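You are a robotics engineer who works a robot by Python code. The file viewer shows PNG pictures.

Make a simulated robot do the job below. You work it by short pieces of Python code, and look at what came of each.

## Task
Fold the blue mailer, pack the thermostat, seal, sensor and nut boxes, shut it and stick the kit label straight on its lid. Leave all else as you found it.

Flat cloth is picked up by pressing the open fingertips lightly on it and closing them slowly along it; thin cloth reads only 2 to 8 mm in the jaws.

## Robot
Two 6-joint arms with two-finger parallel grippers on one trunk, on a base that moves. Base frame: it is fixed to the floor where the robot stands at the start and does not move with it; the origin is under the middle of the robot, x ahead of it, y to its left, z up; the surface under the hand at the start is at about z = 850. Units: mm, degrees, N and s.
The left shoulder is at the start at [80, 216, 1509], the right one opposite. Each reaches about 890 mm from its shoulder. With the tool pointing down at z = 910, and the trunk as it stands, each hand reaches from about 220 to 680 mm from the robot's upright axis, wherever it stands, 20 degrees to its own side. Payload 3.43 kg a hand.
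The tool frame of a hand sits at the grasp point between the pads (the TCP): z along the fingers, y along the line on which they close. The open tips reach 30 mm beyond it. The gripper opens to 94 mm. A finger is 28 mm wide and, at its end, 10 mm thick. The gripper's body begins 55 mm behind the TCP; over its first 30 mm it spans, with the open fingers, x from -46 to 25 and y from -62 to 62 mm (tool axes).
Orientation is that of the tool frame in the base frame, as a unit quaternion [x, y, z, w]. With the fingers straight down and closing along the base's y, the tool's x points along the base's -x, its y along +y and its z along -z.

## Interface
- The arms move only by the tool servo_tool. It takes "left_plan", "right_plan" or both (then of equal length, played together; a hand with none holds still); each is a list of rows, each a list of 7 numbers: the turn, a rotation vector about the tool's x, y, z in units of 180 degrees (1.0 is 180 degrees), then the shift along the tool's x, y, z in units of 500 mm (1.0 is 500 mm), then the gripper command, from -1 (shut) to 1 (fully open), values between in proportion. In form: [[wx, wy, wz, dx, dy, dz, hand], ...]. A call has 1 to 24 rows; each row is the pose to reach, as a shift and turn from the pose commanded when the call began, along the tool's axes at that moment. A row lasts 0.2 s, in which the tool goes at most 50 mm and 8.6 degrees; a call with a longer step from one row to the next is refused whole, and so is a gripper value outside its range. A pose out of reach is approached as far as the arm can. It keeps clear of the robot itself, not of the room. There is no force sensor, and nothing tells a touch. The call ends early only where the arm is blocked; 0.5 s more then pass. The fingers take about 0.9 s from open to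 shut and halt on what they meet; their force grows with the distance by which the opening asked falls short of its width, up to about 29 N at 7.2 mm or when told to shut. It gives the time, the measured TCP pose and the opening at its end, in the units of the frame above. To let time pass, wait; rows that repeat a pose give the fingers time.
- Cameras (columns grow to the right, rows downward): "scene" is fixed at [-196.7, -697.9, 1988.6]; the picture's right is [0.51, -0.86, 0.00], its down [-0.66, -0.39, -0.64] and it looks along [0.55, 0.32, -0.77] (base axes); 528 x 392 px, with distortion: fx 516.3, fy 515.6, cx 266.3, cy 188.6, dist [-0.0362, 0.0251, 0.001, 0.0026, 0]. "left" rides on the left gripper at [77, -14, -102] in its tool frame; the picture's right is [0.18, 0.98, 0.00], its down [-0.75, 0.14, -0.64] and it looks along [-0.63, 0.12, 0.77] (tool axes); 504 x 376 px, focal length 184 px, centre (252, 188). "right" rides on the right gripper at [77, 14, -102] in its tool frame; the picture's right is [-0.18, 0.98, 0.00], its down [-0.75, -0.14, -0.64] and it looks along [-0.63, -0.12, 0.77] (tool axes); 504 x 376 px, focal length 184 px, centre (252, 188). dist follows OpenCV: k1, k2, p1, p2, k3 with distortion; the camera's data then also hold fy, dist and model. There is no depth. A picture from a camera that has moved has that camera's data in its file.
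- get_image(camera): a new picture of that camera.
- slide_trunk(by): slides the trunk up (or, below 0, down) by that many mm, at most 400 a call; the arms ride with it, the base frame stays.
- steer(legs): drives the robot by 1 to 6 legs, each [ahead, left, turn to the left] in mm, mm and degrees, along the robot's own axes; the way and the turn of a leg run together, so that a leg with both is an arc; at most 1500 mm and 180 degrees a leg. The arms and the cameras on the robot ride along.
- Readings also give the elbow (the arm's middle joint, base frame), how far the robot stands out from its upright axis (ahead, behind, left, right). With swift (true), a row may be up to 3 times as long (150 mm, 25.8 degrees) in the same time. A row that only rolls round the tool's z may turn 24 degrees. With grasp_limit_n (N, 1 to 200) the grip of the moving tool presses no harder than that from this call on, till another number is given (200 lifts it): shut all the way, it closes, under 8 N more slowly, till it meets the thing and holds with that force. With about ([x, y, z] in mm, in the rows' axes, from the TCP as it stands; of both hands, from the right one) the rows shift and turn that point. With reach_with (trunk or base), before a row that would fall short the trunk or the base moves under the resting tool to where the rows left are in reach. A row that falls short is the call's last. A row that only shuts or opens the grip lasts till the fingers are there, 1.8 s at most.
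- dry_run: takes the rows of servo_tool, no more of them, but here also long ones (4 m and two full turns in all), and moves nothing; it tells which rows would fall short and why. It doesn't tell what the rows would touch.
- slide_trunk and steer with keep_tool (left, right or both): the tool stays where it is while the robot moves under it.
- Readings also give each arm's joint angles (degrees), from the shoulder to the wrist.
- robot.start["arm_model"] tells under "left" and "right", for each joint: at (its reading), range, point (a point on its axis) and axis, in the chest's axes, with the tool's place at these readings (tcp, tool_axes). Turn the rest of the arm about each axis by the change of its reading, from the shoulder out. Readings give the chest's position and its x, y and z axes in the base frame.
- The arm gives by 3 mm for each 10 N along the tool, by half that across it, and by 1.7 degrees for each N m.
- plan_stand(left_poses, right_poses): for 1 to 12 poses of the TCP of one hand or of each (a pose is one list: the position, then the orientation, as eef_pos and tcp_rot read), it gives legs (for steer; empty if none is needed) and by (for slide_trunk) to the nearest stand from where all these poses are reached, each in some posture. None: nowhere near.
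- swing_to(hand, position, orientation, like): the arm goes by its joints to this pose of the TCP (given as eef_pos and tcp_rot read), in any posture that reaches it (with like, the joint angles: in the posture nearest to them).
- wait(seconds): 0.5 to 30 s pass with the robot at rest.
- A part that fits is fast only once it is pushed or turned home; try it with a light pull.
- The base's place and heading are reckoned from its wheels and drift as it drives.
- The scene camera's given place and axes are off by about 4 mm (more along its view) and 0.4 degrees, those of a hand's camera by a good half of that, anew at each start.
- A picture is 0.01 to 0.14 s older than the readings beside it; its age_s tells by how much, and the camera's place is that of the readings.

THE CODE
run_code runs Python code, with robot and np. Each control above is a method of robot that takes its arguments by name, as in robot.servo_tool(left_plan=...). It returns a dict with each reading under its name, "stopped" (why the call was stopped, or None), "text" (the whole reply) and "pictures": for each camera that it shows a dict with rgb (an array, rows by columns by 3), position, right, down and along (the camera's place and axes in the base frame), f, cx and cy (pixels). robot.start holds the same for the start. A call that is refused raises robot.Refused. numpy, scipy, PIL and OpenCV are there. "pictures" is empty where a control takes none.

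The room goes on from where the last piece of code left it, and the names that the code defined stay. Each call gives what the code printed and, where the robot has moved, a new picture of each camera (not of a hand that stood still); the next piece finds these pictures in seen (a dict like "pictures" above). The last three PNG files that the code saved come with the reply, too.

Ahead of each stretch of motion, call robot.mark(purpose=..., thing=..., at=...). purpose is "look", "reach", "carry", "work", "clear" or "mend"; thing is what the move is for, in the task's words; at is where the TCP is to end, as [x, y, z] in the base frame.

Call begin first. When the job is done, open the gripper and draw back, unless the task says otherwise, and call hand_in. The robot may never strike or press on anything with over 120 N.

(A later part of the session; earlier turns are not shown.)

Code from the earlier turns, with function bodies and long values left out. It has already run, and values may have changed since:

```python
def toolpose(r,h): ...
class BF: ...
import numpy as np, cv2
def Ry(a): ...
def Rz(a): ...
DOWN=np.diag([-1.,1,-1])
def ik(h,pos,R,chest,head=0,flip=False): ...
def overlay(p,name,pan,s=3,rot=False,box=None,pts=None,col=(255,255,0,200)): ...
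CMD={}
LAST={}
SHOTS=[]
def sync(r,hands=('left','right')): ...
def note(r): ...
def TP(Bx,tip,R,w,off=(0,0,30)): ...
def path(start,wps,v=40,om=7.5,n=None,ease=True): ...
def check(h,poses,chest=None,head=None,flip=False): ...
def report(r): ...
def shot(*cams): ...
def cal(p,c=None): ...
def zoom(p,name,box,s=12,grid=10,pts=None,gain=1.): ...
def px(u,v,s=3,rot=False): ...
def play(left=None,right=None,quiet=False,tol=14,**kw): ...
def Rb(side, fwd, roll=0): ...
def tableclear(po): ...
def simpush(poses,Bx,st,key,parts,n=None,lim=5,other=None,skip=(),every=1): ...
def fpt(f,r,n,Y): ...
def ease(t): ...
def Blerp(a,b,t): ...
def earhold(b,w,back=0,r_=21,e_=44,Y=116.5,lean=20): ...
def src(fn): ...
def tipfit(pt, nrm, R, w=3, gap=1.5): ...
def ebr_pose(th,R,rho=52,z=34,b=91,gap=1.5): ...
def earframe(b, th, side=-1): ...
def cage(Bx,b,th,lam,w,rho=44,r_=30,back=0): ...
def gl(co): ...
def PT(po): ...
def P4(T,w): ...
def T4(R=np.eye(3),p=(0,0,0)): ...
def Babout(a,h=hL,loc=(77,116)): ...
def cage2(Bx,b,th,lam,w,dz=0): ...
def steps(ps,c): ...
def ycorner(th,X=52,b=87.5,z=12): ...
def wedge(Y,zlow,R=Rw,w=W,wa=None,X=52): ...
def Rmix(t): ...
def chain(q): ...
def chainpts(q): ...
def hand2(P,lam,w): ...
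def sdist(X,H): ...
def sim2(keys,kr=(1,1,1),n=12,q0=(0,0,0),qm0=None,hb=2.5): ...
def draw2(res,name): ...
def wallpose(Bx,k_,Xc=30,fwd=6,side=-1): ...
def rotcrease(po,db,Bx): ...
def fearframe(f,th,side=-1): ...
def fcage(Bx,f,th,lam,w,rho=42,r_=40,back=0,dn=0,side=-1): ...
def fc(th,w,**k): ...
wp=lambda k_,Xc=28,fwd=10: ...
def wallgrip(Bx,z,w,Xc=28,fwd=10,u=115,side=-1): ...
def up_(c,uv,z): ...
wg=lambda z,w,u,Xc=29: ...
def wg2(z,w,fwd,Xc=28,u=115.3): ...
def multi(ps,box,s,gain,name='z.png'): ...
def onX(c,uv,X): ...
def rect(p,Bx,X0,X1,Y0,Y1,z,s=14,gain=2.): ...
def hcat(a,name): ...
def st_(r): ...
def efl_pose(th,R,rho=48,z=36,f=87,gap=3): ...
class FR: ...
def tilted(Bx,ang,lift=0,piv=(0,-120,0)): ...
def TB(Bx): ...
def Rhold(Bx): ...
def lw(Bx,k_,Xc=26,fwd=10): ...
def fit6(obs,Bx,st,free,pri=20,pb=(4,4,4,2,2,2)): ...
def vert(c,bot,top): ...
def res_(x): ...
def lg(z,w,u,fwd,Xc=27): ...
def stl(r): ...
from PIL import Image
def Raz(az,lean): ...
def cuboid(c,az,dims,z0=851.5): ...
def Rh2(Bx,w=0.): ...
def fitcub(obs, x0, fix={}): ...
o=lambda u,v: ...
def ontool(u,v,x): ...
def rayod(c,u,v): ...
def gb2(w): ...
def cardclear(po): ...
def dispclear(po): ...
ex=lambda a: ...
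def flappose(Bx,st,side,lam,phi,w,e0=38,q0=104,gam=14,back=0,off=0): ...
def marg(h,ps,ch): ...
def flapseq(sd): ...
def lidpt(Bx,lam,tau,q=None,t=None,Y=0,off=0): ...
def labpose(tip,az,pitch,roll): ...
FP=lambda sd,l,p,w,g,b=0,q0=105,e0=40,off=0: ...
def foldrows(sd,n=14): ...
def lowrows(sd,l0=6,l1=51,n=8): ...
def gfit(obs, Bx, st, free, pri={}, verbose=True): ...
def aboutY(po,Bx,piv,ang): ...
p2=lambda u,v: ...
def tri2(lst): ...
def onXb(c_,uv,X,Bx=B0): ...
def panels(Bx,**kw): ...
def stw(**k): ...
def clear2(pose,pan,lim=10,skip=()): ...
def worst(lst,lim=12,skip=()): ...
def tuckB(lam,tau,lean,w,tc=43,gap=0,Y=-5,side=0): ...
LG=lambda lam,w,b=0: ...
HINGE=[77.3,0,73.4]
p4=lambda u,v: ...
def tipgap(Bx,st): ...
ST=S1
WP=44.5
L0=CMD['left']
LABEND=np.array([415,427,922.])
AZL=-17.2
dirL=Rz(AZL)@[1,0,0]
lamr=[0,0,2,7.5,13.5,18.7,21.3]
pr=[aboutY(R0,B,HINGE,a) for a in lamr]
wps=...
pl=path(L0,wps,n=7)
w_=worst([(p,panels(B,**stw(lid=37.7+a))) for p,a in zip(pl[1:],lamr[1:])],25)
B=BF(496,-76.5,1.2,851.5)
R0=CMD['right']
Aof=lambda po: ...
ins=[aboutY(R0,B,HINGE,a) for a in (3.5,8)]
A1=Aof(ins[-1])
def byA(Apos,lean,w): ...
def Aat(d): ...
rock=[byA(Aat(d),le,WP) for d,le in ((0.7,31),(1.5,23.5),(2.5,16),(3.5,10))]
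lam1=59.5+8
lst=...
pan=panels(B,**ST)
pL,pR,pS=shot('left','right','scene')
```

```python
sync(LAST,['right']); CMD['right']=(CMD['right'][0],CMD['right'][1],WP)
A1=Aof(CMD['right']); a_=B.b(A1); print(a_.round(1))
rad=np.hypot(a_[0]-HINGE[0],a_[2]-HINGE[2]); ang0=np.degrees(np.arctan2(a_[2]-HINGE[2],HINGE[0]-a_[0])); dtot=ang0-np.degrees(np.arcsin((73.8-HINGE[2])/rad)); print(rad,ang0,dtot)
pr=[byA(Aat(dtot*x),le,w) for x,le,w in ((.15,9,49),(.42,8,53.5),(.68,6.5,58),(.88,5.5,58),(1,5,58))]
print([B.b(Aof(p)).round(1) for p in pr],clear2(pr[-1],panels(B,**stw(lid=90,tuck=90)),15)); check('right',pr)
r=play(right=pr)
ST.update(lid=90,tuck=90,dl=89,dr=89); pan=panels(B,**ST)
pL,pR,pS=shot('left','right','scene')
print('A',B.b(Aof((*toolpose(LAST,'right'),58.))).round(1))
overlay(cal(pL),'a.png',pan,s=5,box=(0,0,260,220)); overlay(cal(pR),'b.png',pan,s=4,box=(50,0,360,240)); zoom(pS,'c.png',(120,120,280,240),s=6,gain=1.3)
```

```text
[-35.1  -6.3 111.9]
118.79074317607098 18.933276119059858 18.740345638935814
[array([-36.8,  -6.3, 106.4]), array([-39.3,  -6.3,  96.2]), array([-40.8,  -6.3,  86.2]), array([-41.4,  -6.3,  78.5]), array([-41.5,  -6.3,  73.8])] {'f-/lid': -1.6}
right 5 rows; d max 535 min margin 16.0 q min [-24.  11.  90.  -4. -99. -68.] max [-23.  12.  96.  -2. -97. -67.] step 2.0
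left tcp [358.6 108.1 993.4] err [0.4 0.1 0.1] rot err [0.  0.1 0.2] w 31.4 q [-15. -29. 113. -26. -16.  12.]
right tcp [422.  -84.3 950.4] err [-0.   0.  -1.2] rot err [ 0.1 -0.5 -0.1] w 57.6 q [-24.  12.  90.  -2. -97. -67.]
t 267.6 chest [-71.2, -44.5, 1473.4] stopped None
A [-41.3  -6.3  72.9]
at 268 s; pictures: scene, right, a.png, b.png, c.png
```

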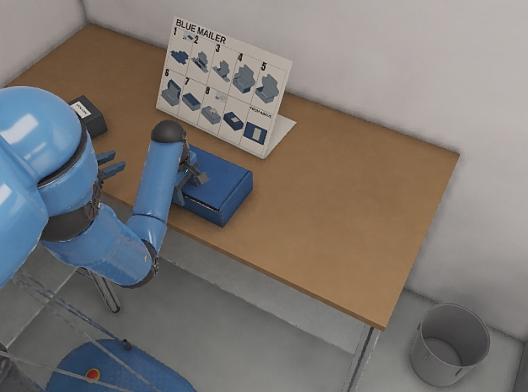

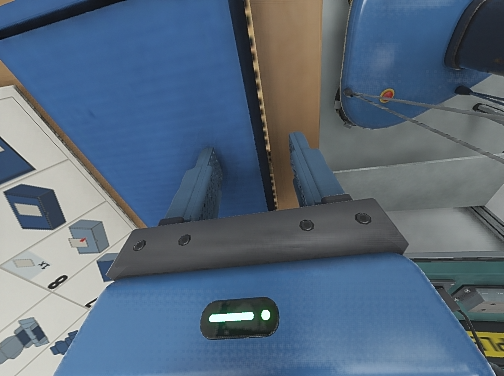

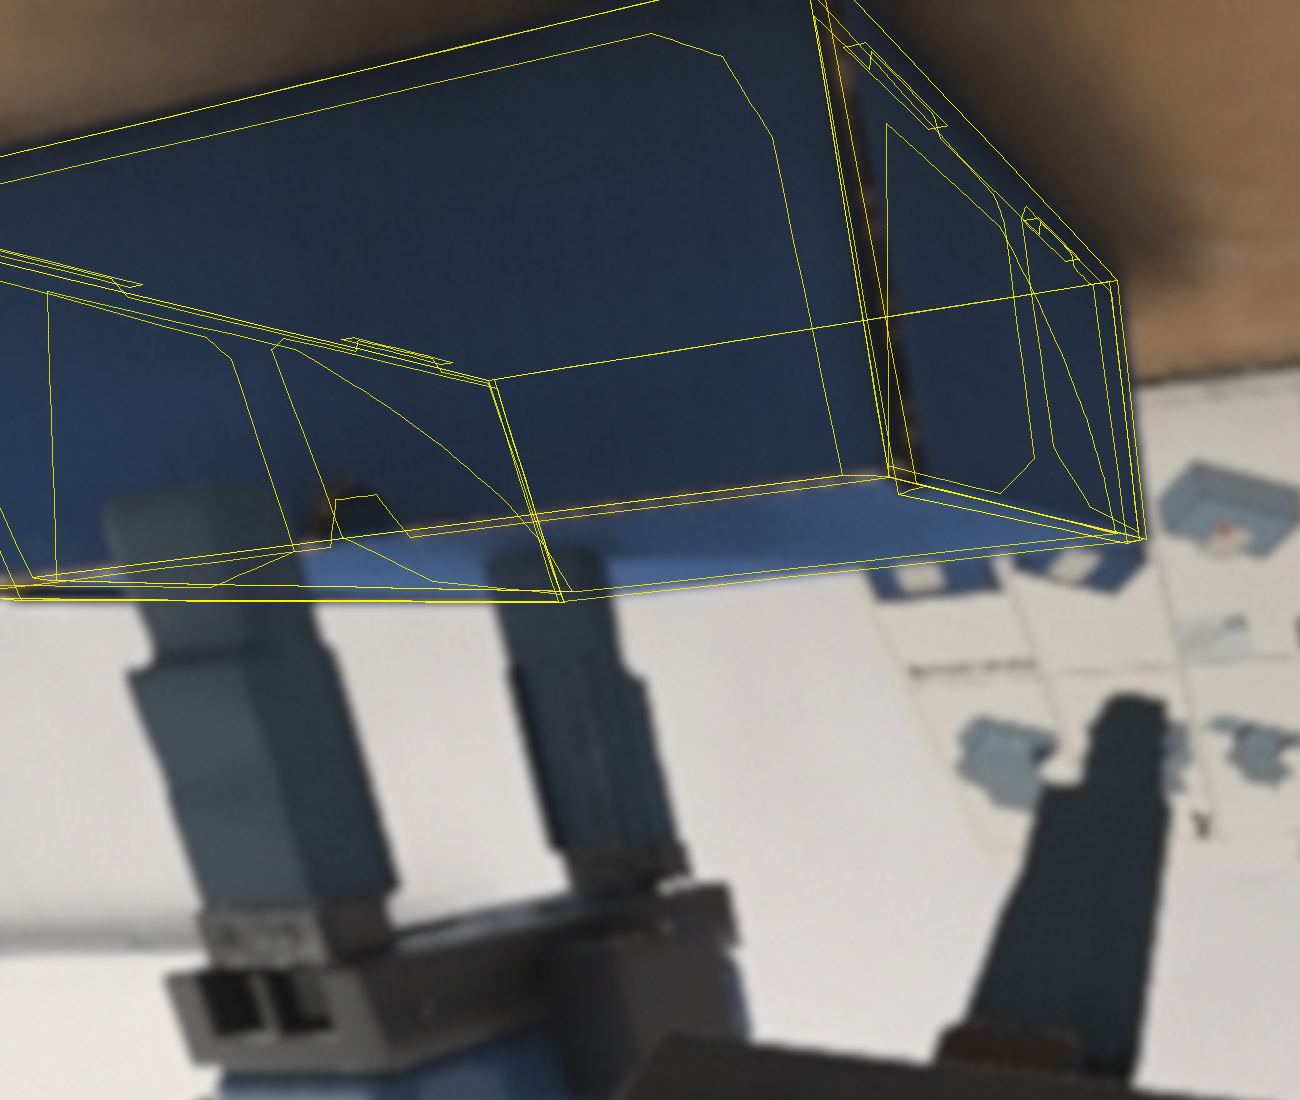

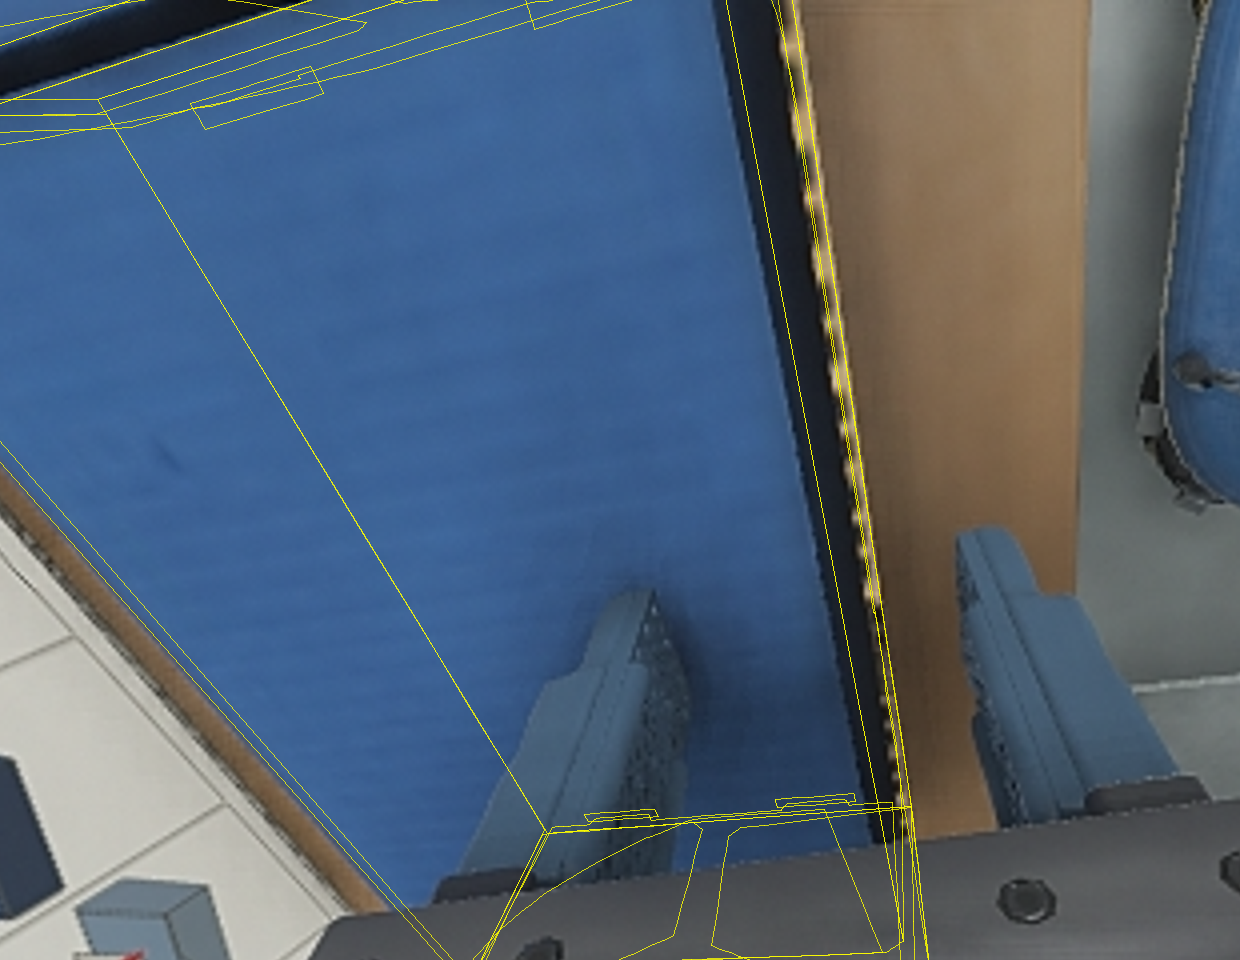

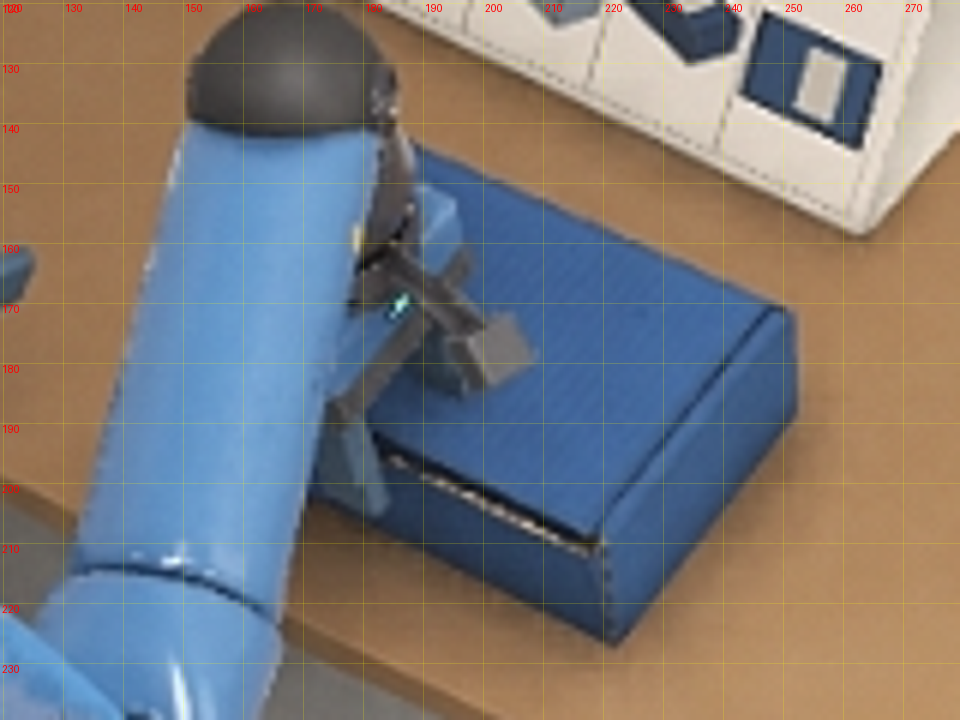

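```python
sync(LAST,['right']); CMD['right']=(CMD['right'][0],CMD['right'][1],58.)
R0=CMD['right']
Rh=TP(B,[25,-17,75+62],Rb(0,8,90),24)
pr=path(R0,[(R0[0]+[0,0,30],R0[1],58.),Rh],n=4)
pr=[(p,R_,w) for (p,R_,_),w in zip(pr,[58,52,36,24])]
check('right',pr)
robot.mark(purpose='clear',thing="blue mailer's lid",at=[float(x) for x in Rh[0].round()])
r=play(right=pr)
pL,pR,pS=shot('left','right','scene')
overlay(cal(pL),'a.png',pan,s=5,box=(0,0,260,220)); overlay(cal(pR),'b.png',pan,s=3); zoom(pS,'c.png',(120,120,280,240),s=6,gain=1.3)
```

```text
right 4 rows; d max 565 min margin 13.7 q min [ -23.   12.   81.   -2. -101.  -73.] max [-19.  26.  94.  -2. -99. -68.] step 6.0
left tcp [358.7 108.  993.4] err [0.5 0.  0.1] rot err [0.  0.1 0.2] w 31.4 q [-15. -29. 113. -26. -16.  12.]
right tcp [ 518.9  -93.9 1019.1] err [ 1.7 -0.8  0.9] rot err [0.1 0.5 0. ] w 24.1 q [ -19.   26.   80.   -2. -100.  -73.]
t 268.8 chest [-71.1, -44.7, 1473.4] stopped None
at 269 s; pictures: scene, right, a.png, b.png, c.png
```

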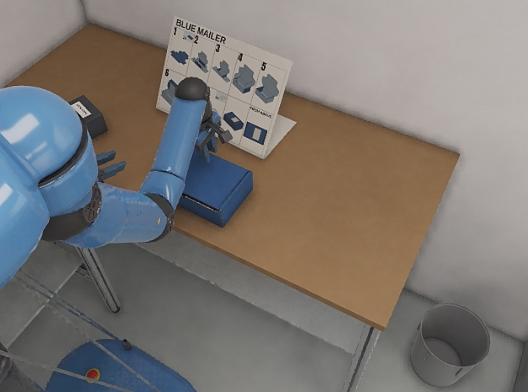

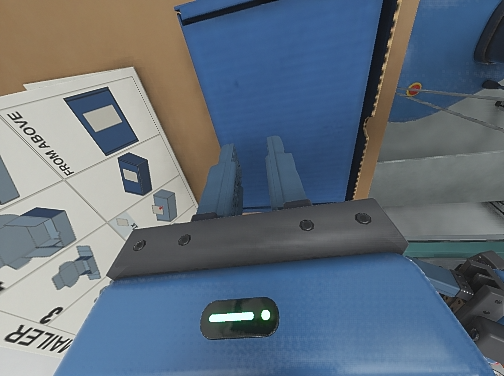

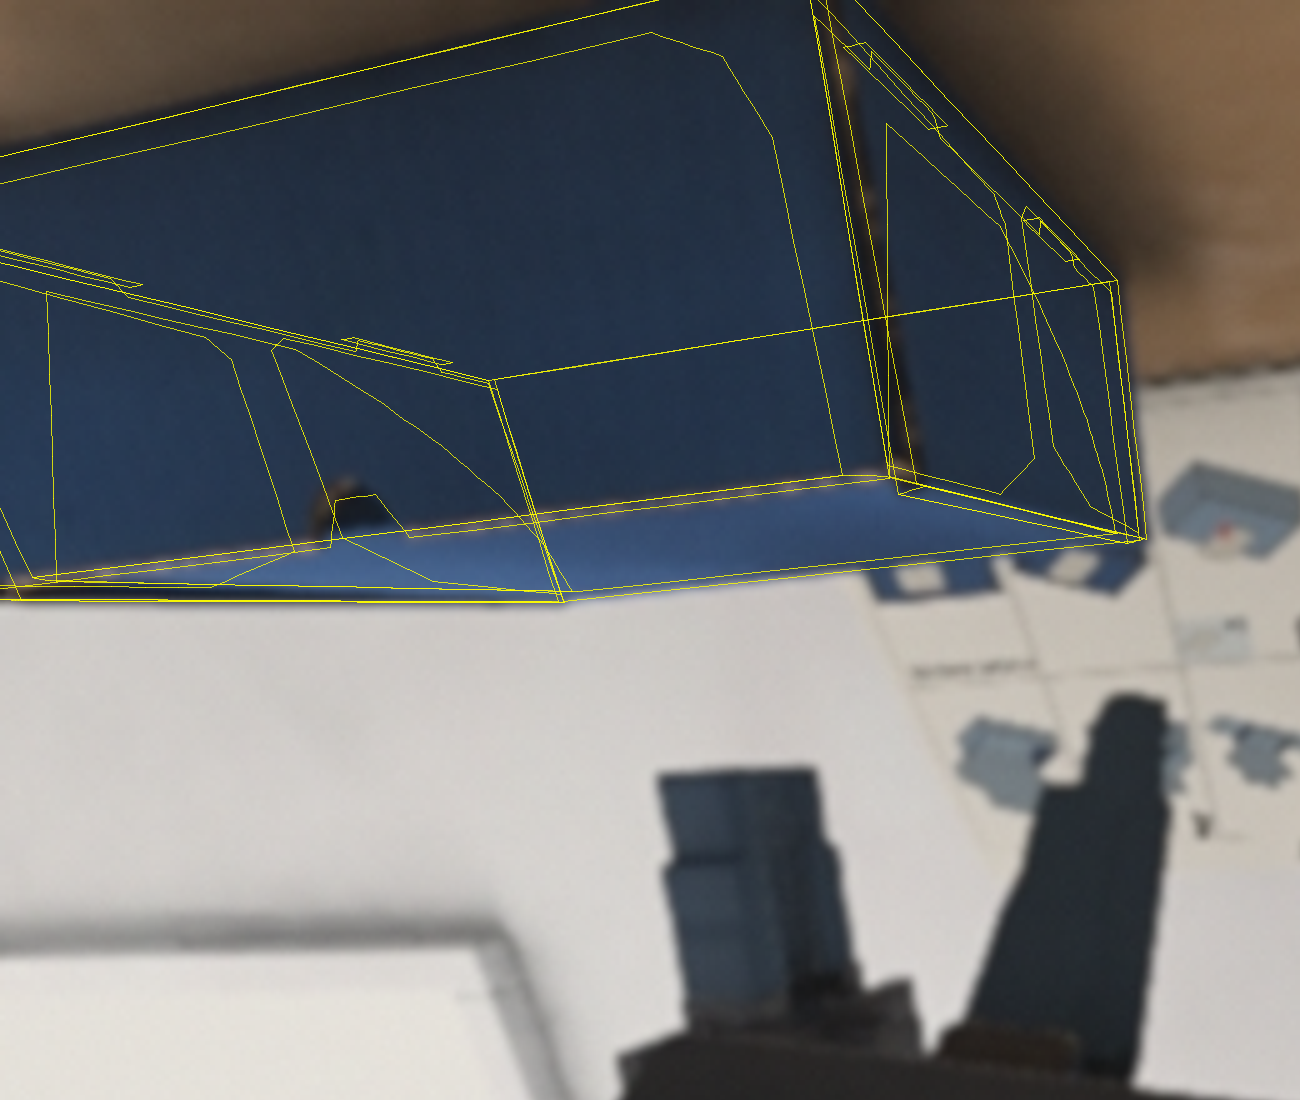

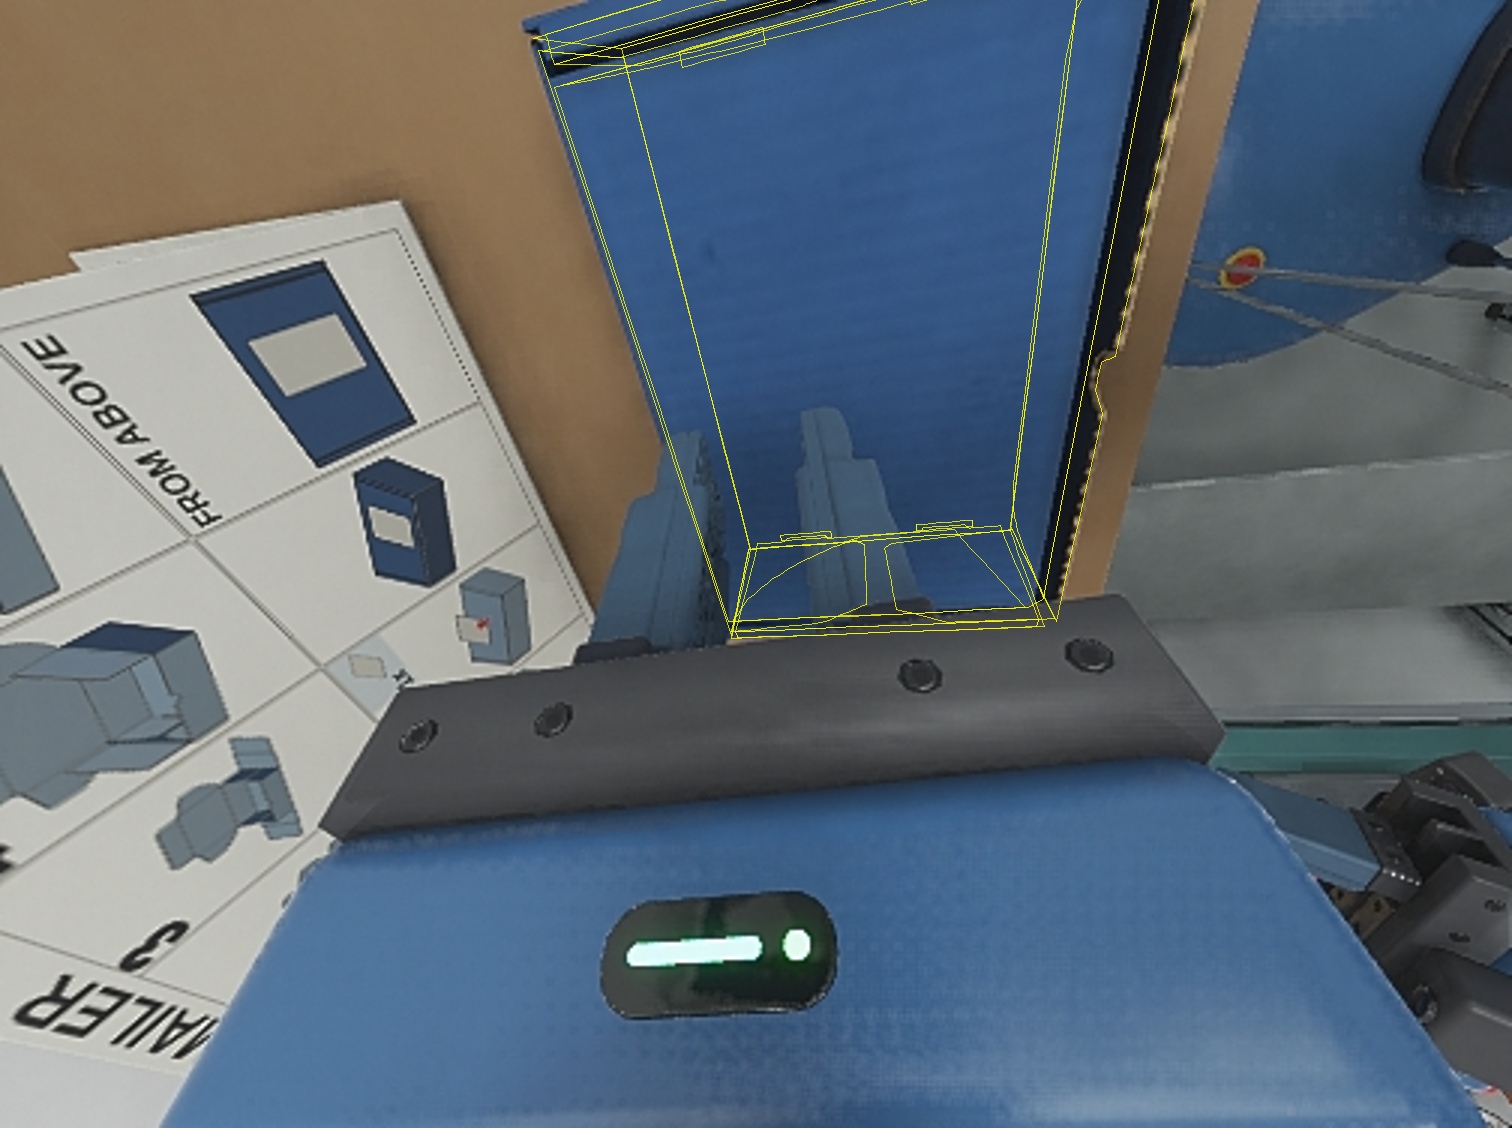

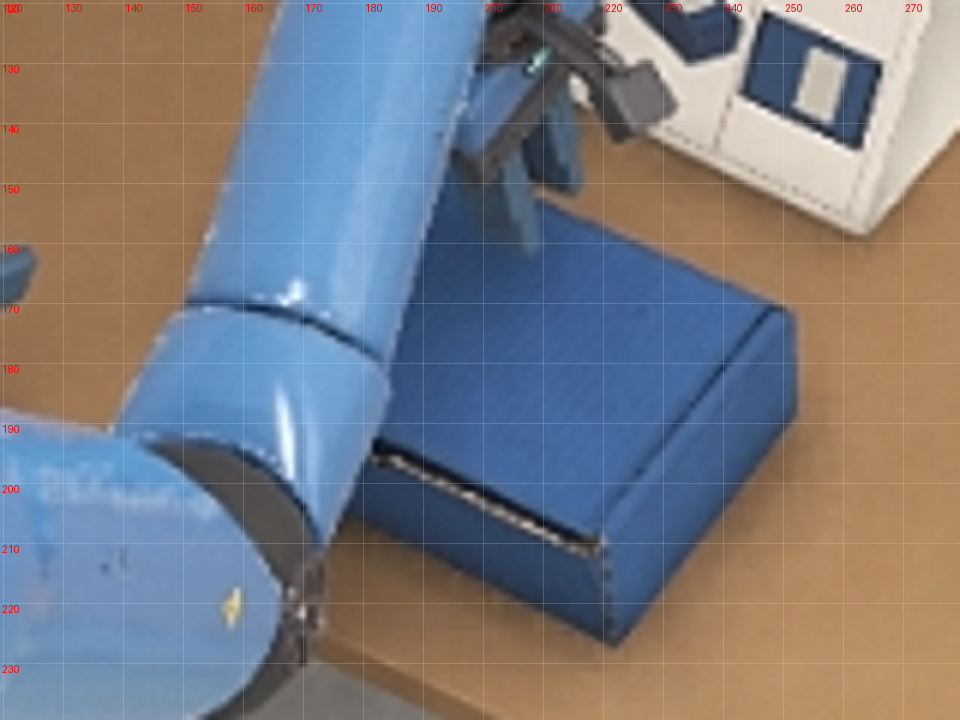

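```python
import cv2
zoom(pR,'a.png',(55,78,185,230),s=8,gain=1.3)
src=np.float32([px(320,468),px(191,295),px(323,262),px(415,422)]) # top-left, top-right, bottom-right, bottom-left on the card
dst=np.float32([[78,120],[78,-120],[-78,-120],[-78,120]])
Hh=cv2.getPerspectiveTransform(src,dst)
print(cv2.perspectiveTransform(np.float32([[px(247,343),px(336,314),px(367,371),px(284,396)]]),Hh).round(1))
# rectified card
d2=np.float32([[760-0,300],[1000,300],[1000,456],[760,456]])
im=cv2.warpPerspective(np.asarray(pR['rgb']),cv2.getPerspectiveTransform(src,d2),(1100,620),flags=cv2.INTER_CUBIC); Image.fromarray(im).save('b.png')
```

```text
[[[ 59.1 -56.9]
  [-57.2 -58. ]
  [-53.4  23.7]
  [ 60.3  14.8]]]
at 269 s; pictures: a.png, b.png
```

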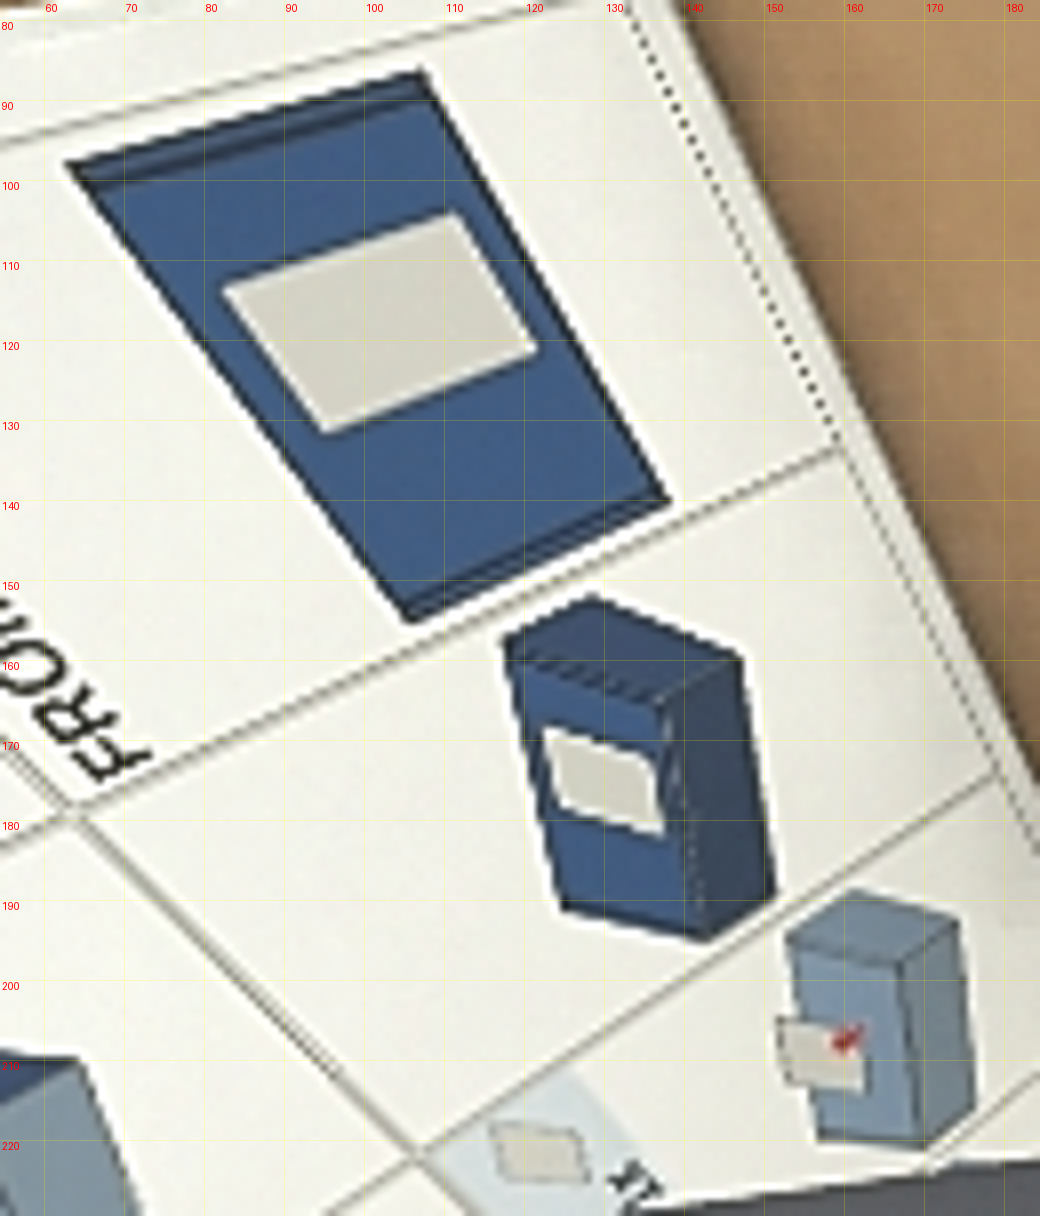

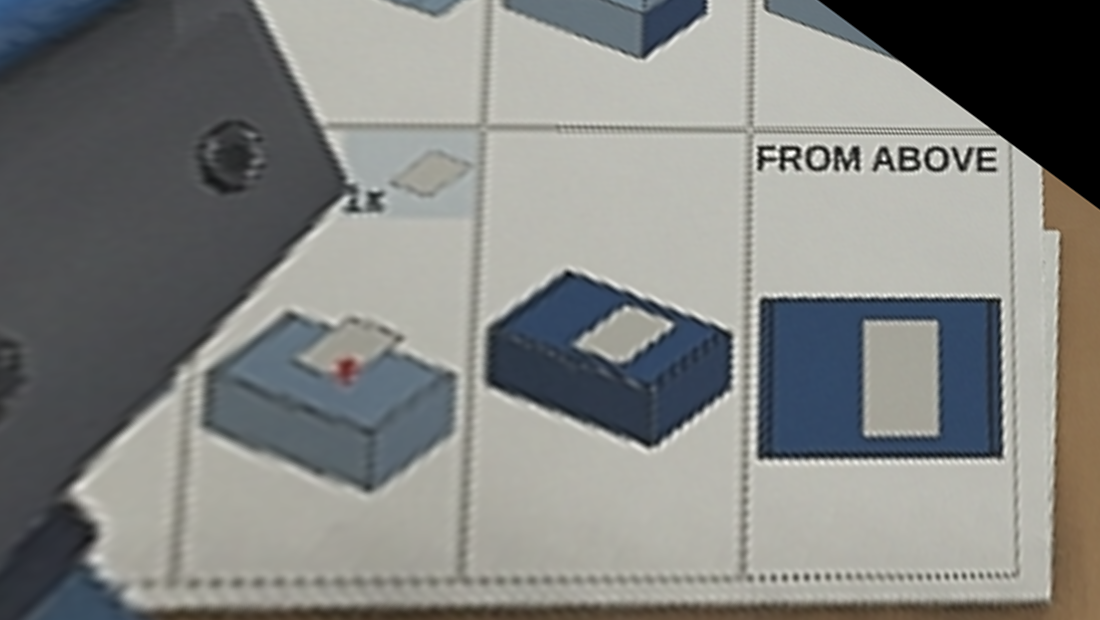

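```python
def fk(h,q,chest=None,head=None):
    chest=LAST['chest position'] if chest is None else chest; head=LAST['robot x, y, heading'][2] if head is None else head
    s=1 if h=='left' else -1; C=Rz(head); a1=s*q[0]
    W=np.array([79.7,s*215.7,0])+Rz(a1)@(Ry(-q[1])@np.array([37,0,-362.])+Ry(-(q[1]+q[2]))@np.array([-37,0,-318.]))
    Rt=Rz(a1)@Ry(-(q[1]+q[2]))@Rz(s*q[3])@Ry(-q[4])@Rz(s*q[5])@DOWN
    return (np.array(chest)+C@(W+205*Rt[:,2]),C@Rt,32.)
q0=np.delete(LAST['left_joint angles'],2); print(q0,fk('left',q0)[0],LAST['left_eef_pos'])
ch=LAST['chest position']; hd=LAST['robot x, y, heading'][2]
Lview=labpose(LABEND-dirL*42+[0,0,34],AZL,20,-90); Lview=(Lview[0],Lview[1],32.)
Lpick=labpose(LABEND+dirL*17,AZL,4,-90); Lput=labpose(B.w([-40,-19,88]),1.2,8,-90)
for nme,po in(('view',Lview),('pick',Lpick),('put',Lput)):
    print(nme,po[0].round(),[ (ik('left',po[0],po[1],ch,hd,f)[0].round(),round(ik('left',po[0],po[1],ch,hd,f)[1])) for f in (False,True)])
q1=ik('left',Lview[0],Lview[1],ch,hd,True)[0]
for t in np.linspace(0,1,11):
    po=fk('left',q0+(q1-q0)*t); print(round(t,1),po[0].round(),'dir',po[1][:,2].round(2),'cam',(po[0]+po[1]@[77,-14,-102]).round(),tableclear(po),dispclear(po),clear2(po,pan,40))
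```

```text
[-14.7 -29.2 112.9 -26.3 -16.5  12.4] [359.21063389 109.78536346 994.22912815] [358.7, 108.0, 993.4]
view [348. 448. 966.] [(array([ 64.,   3.,  79.,  71., -80., 176.]), 572), (array([  64.,    3.,   79., -109.,   80.,   -4.]), 572)]
pick [403. 431. 924.] [(array([ 57.,  14.,  46.,  94., -75., 150.]), 655), (array([ 57.,  14.,  46., -86.,  75., -30.]), 655)]
put [427. -97. 944.] [(array([-52.,   4.,  66., -95., -52.,  19.]), 611), (array([ -52.,    4.,   66.,   85.,   52., -161.]), 611)]
0.0 [359. 110. 994.] dir [ 0.93 -0.1  -0.36] cam [238. 131. 958.] 113.3 (227.5, 'body') {}
0.1 [ 392.  144. 1017.] dir [ 0.98 -0.04 -0.21] cam [278. 167. 964.] 136.4 (177.6, 'cam') {}
0.2 [ 417.  177. 1036.] dir [ 1.   -0.   -0.08] cam [310. 208. 973.] 134.6 (132.7, 'cam') {}
0.3 [ 434.  209. 1051.] dir [ 1.   -0.    0.02] cam [334. 252. 983.] 98.9 (103.0, 'cam') {}
0.4 [ 445.  240. 1058.] dir [ 1.   -0.03  0.08] cam [350. 296. 993.] 108.1 (75.1, 'cam') {}
0.5 [ 451.  272. 1057.] dir [ 0.99 -0.07  0.1 ] cam [ 358.  341. 1001.] 116.0 (45.2, 'cam') {}
0.6 [ 449.  304. 1049.] dir [ 0.99 -0.12  0.07] cam [ 359.  385. 1006.] 117.5 (51.9, 'cam') {}
0.7 [ 440.  339. 1033.] dir [ 0.99 -0.17 -0.  ] cam [ 352.  429. 1007.] 112.6 (49.8, 'body') {}
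0.8 [ 421.  376. 1013.] dir [ 0.97 -0.21 -0.1 ] cam [ 336.  472. 1004.] 104.0 (45.4, 'g-') {}
0.9 [391. 413. 990.] dir [ 0.94 -0.24 -0.22] cam [310. 513. 997.] 106.5 (22.5, 'f-') {}
1.0 [348. 448. 966.] dir [ 0.9  -0.28 -0.34] cam [275. 551. 988.] 80.6 (51.5, 'f-') {}
at 269 s; pictures: none, as the robot has not moved
```

```python
Lview=labpose(LABEND-dirL*52+[0,0,40],AZL,17,-90); Lview=(Lview[0],Lview[1],32.)
q1=ik('left',Lview[0],Lview[1],ch,hd,True)[0]; print(q1.round(),Lview[0].round())
print([dispclear(fk('left',q0+(q1-q0)*t)) for t in np.linspace(0.4,1,13)])
like=[float(x) for x in np.insert(q1,2,0)]
robot.mark(purpose='reach',thing='kit label',at=[float(x) for x in Lpick[0].round()])
r=robot.swing_to(hand='left',position=[float(x) for x in Lview[0]],orientation=[float(x) for x in __import__('scipy.spatial.transform',fromlist=['Rotation']).Rotation.from_matrix(Lview[1]).as_quat()],like=like)
note(r); sync(r); report(r)
pL,pS=shot('left','scene')
zoom(pL,'a.png',(80,20,400,260),s=4,gain=1.3)
```

```text
[  66.    3.   78. -106.   82.   -6.] [338. 451. 971.]
[(72.3, 'cam'), (54.5, 'cam'), (43.9, 'cam'), (46.8, 'cam'), (53.8, 'cam'), (56.2, 'body'), (51.5, 'body'), (54.5, 'body'), (47.4, 'g-'), (39.0, 'g-'), (28.3, 'f-'), (37.8, 'f-'), (61.5, 'f-')]
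left tcp [338.3 451.5 971.4] err [0. 0. 0.] rot err [0. 0. 0.] w 31.4 q [  67.    3.   78. -106.   82.   -6.]
right tcp [ 518.8  -93.9 1019. ] err [0. 0. 0.] rot err [0. 0. 0.] w 24.1 q [ -19.   26.   81.   -2. -100.  -72.]
t 272.4 chest [-71.6, -44.7, 1472.2] stopped None
at 272 s; pictures: scene, left, a.png
```

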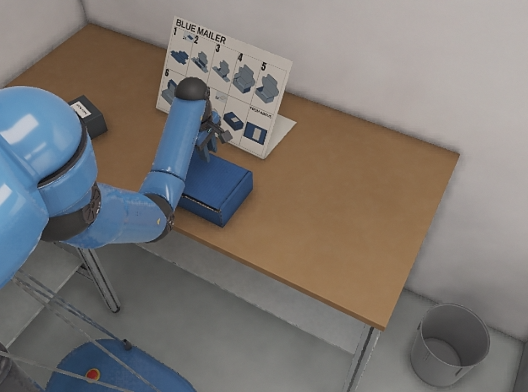

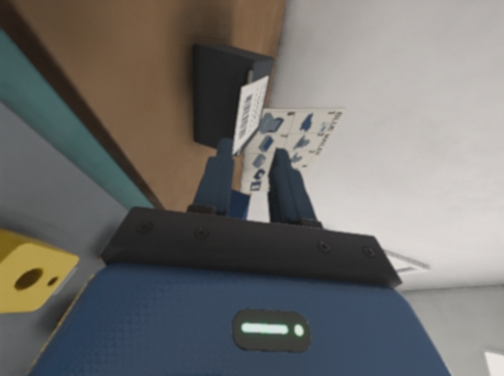

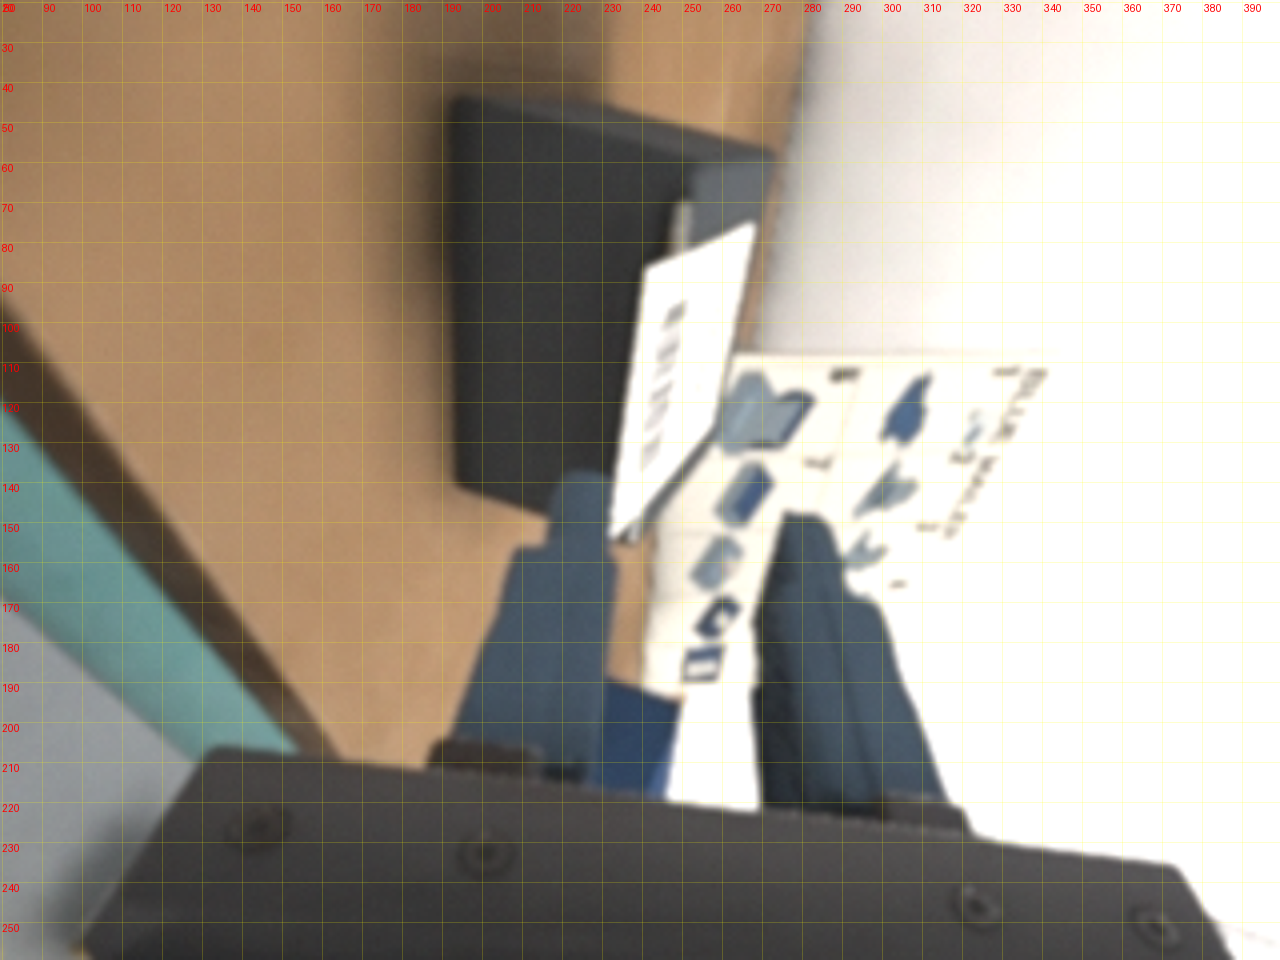

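```python
pLv=pL
for i in range(126,len(SHOTS)):
    p=SHOTS[i]
    if p['cam']!='scene': print(i,p['cam'],np.round(p['tool'][0]),end=' | ')
zoom(pL,'a.png',(0,0,200,376),s=4,gain=1.2)
zoom(SHOTS[152],'b.png',(310,140,504,270),s=8,gain=1.2)
zoom(SHOTS[155],'c.png',(300,100,504,230),s=7,gain=1.2)
```

```text
126 right [ 494. -628.  895.] | 128 left [444. -84. 952.] | 129 left [461. -71. 891.] | 130 left [ 471.  -30. 1023.] | 131 right [ 485. -627.  915.] | 132 left [ 470.  -33. 1022.] | 133 right [ 510. -189.  916.] | 135 left [532. -26. 895.] | 136 right [ 510. -191.  895.] | 137 left [ 704.  336. 1077.] | 138 right [ 521. -334. 1118.] | 139 left [834. 337. 913.] | 140 left [834. 332. 888.] | 141 left [ 835.  331. 1077.] | 142 left [ 529. -124.  894.] | 143 left [652. 366. 941.] | 144 left [655. 372. 888.] | 145 left [ 472. -126.  890.] | 146 left [555. 183. 933.] | 147 left [563. 179. 886.] | 148 left [472. -26. 891.] | 149 right [ 522. -335. 1118.] | 151 left [ 553.  131. 1096.] | 152 right [ 555. -283. 1099.] | 154 left [ 586.   90. 1055.] | 155 right [ 588. -241. 1055.] | 156 left [ 521.   22. 1058.] | 157 right [ 522. -176. 1058.] | 159 left [437.  24. 978.] | 160 right [ 440. -175.  979.] | 162 left [438.  24. 979.] | 163 right [ 440. -178.  978.] | 165 left [462.  36. 980.] | 166 right [ 470. -246. 1115.] | 168 left [462.  35. 990.] | 169 right [ 470. -246. 1115.] | 170 left [448.  34. 962.] | 171 right [ 479. -218. 1122.] | 172 left [450.  34. 960.] | 173 right [ 472.  -82. 1044.] | 175 left [448.  35. 964.] | 176 right [ 473.  -82. 1045.] | 177 left [358. 108. 993.] | 178 right [ 436.  -83. 1000.] | 180 left [359. 108. 993.] | 181 right [433. -84. 988.] | 183 left [359. 108. 993.] | 184 right [422. -84. 950.] | 186 left [359. 108. 993.] | 187 right [ 519.  -94.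 1019.] | 189 left [338. 452. 971.] |
at 272 s; pictures: a.png, b.png, c.png
```

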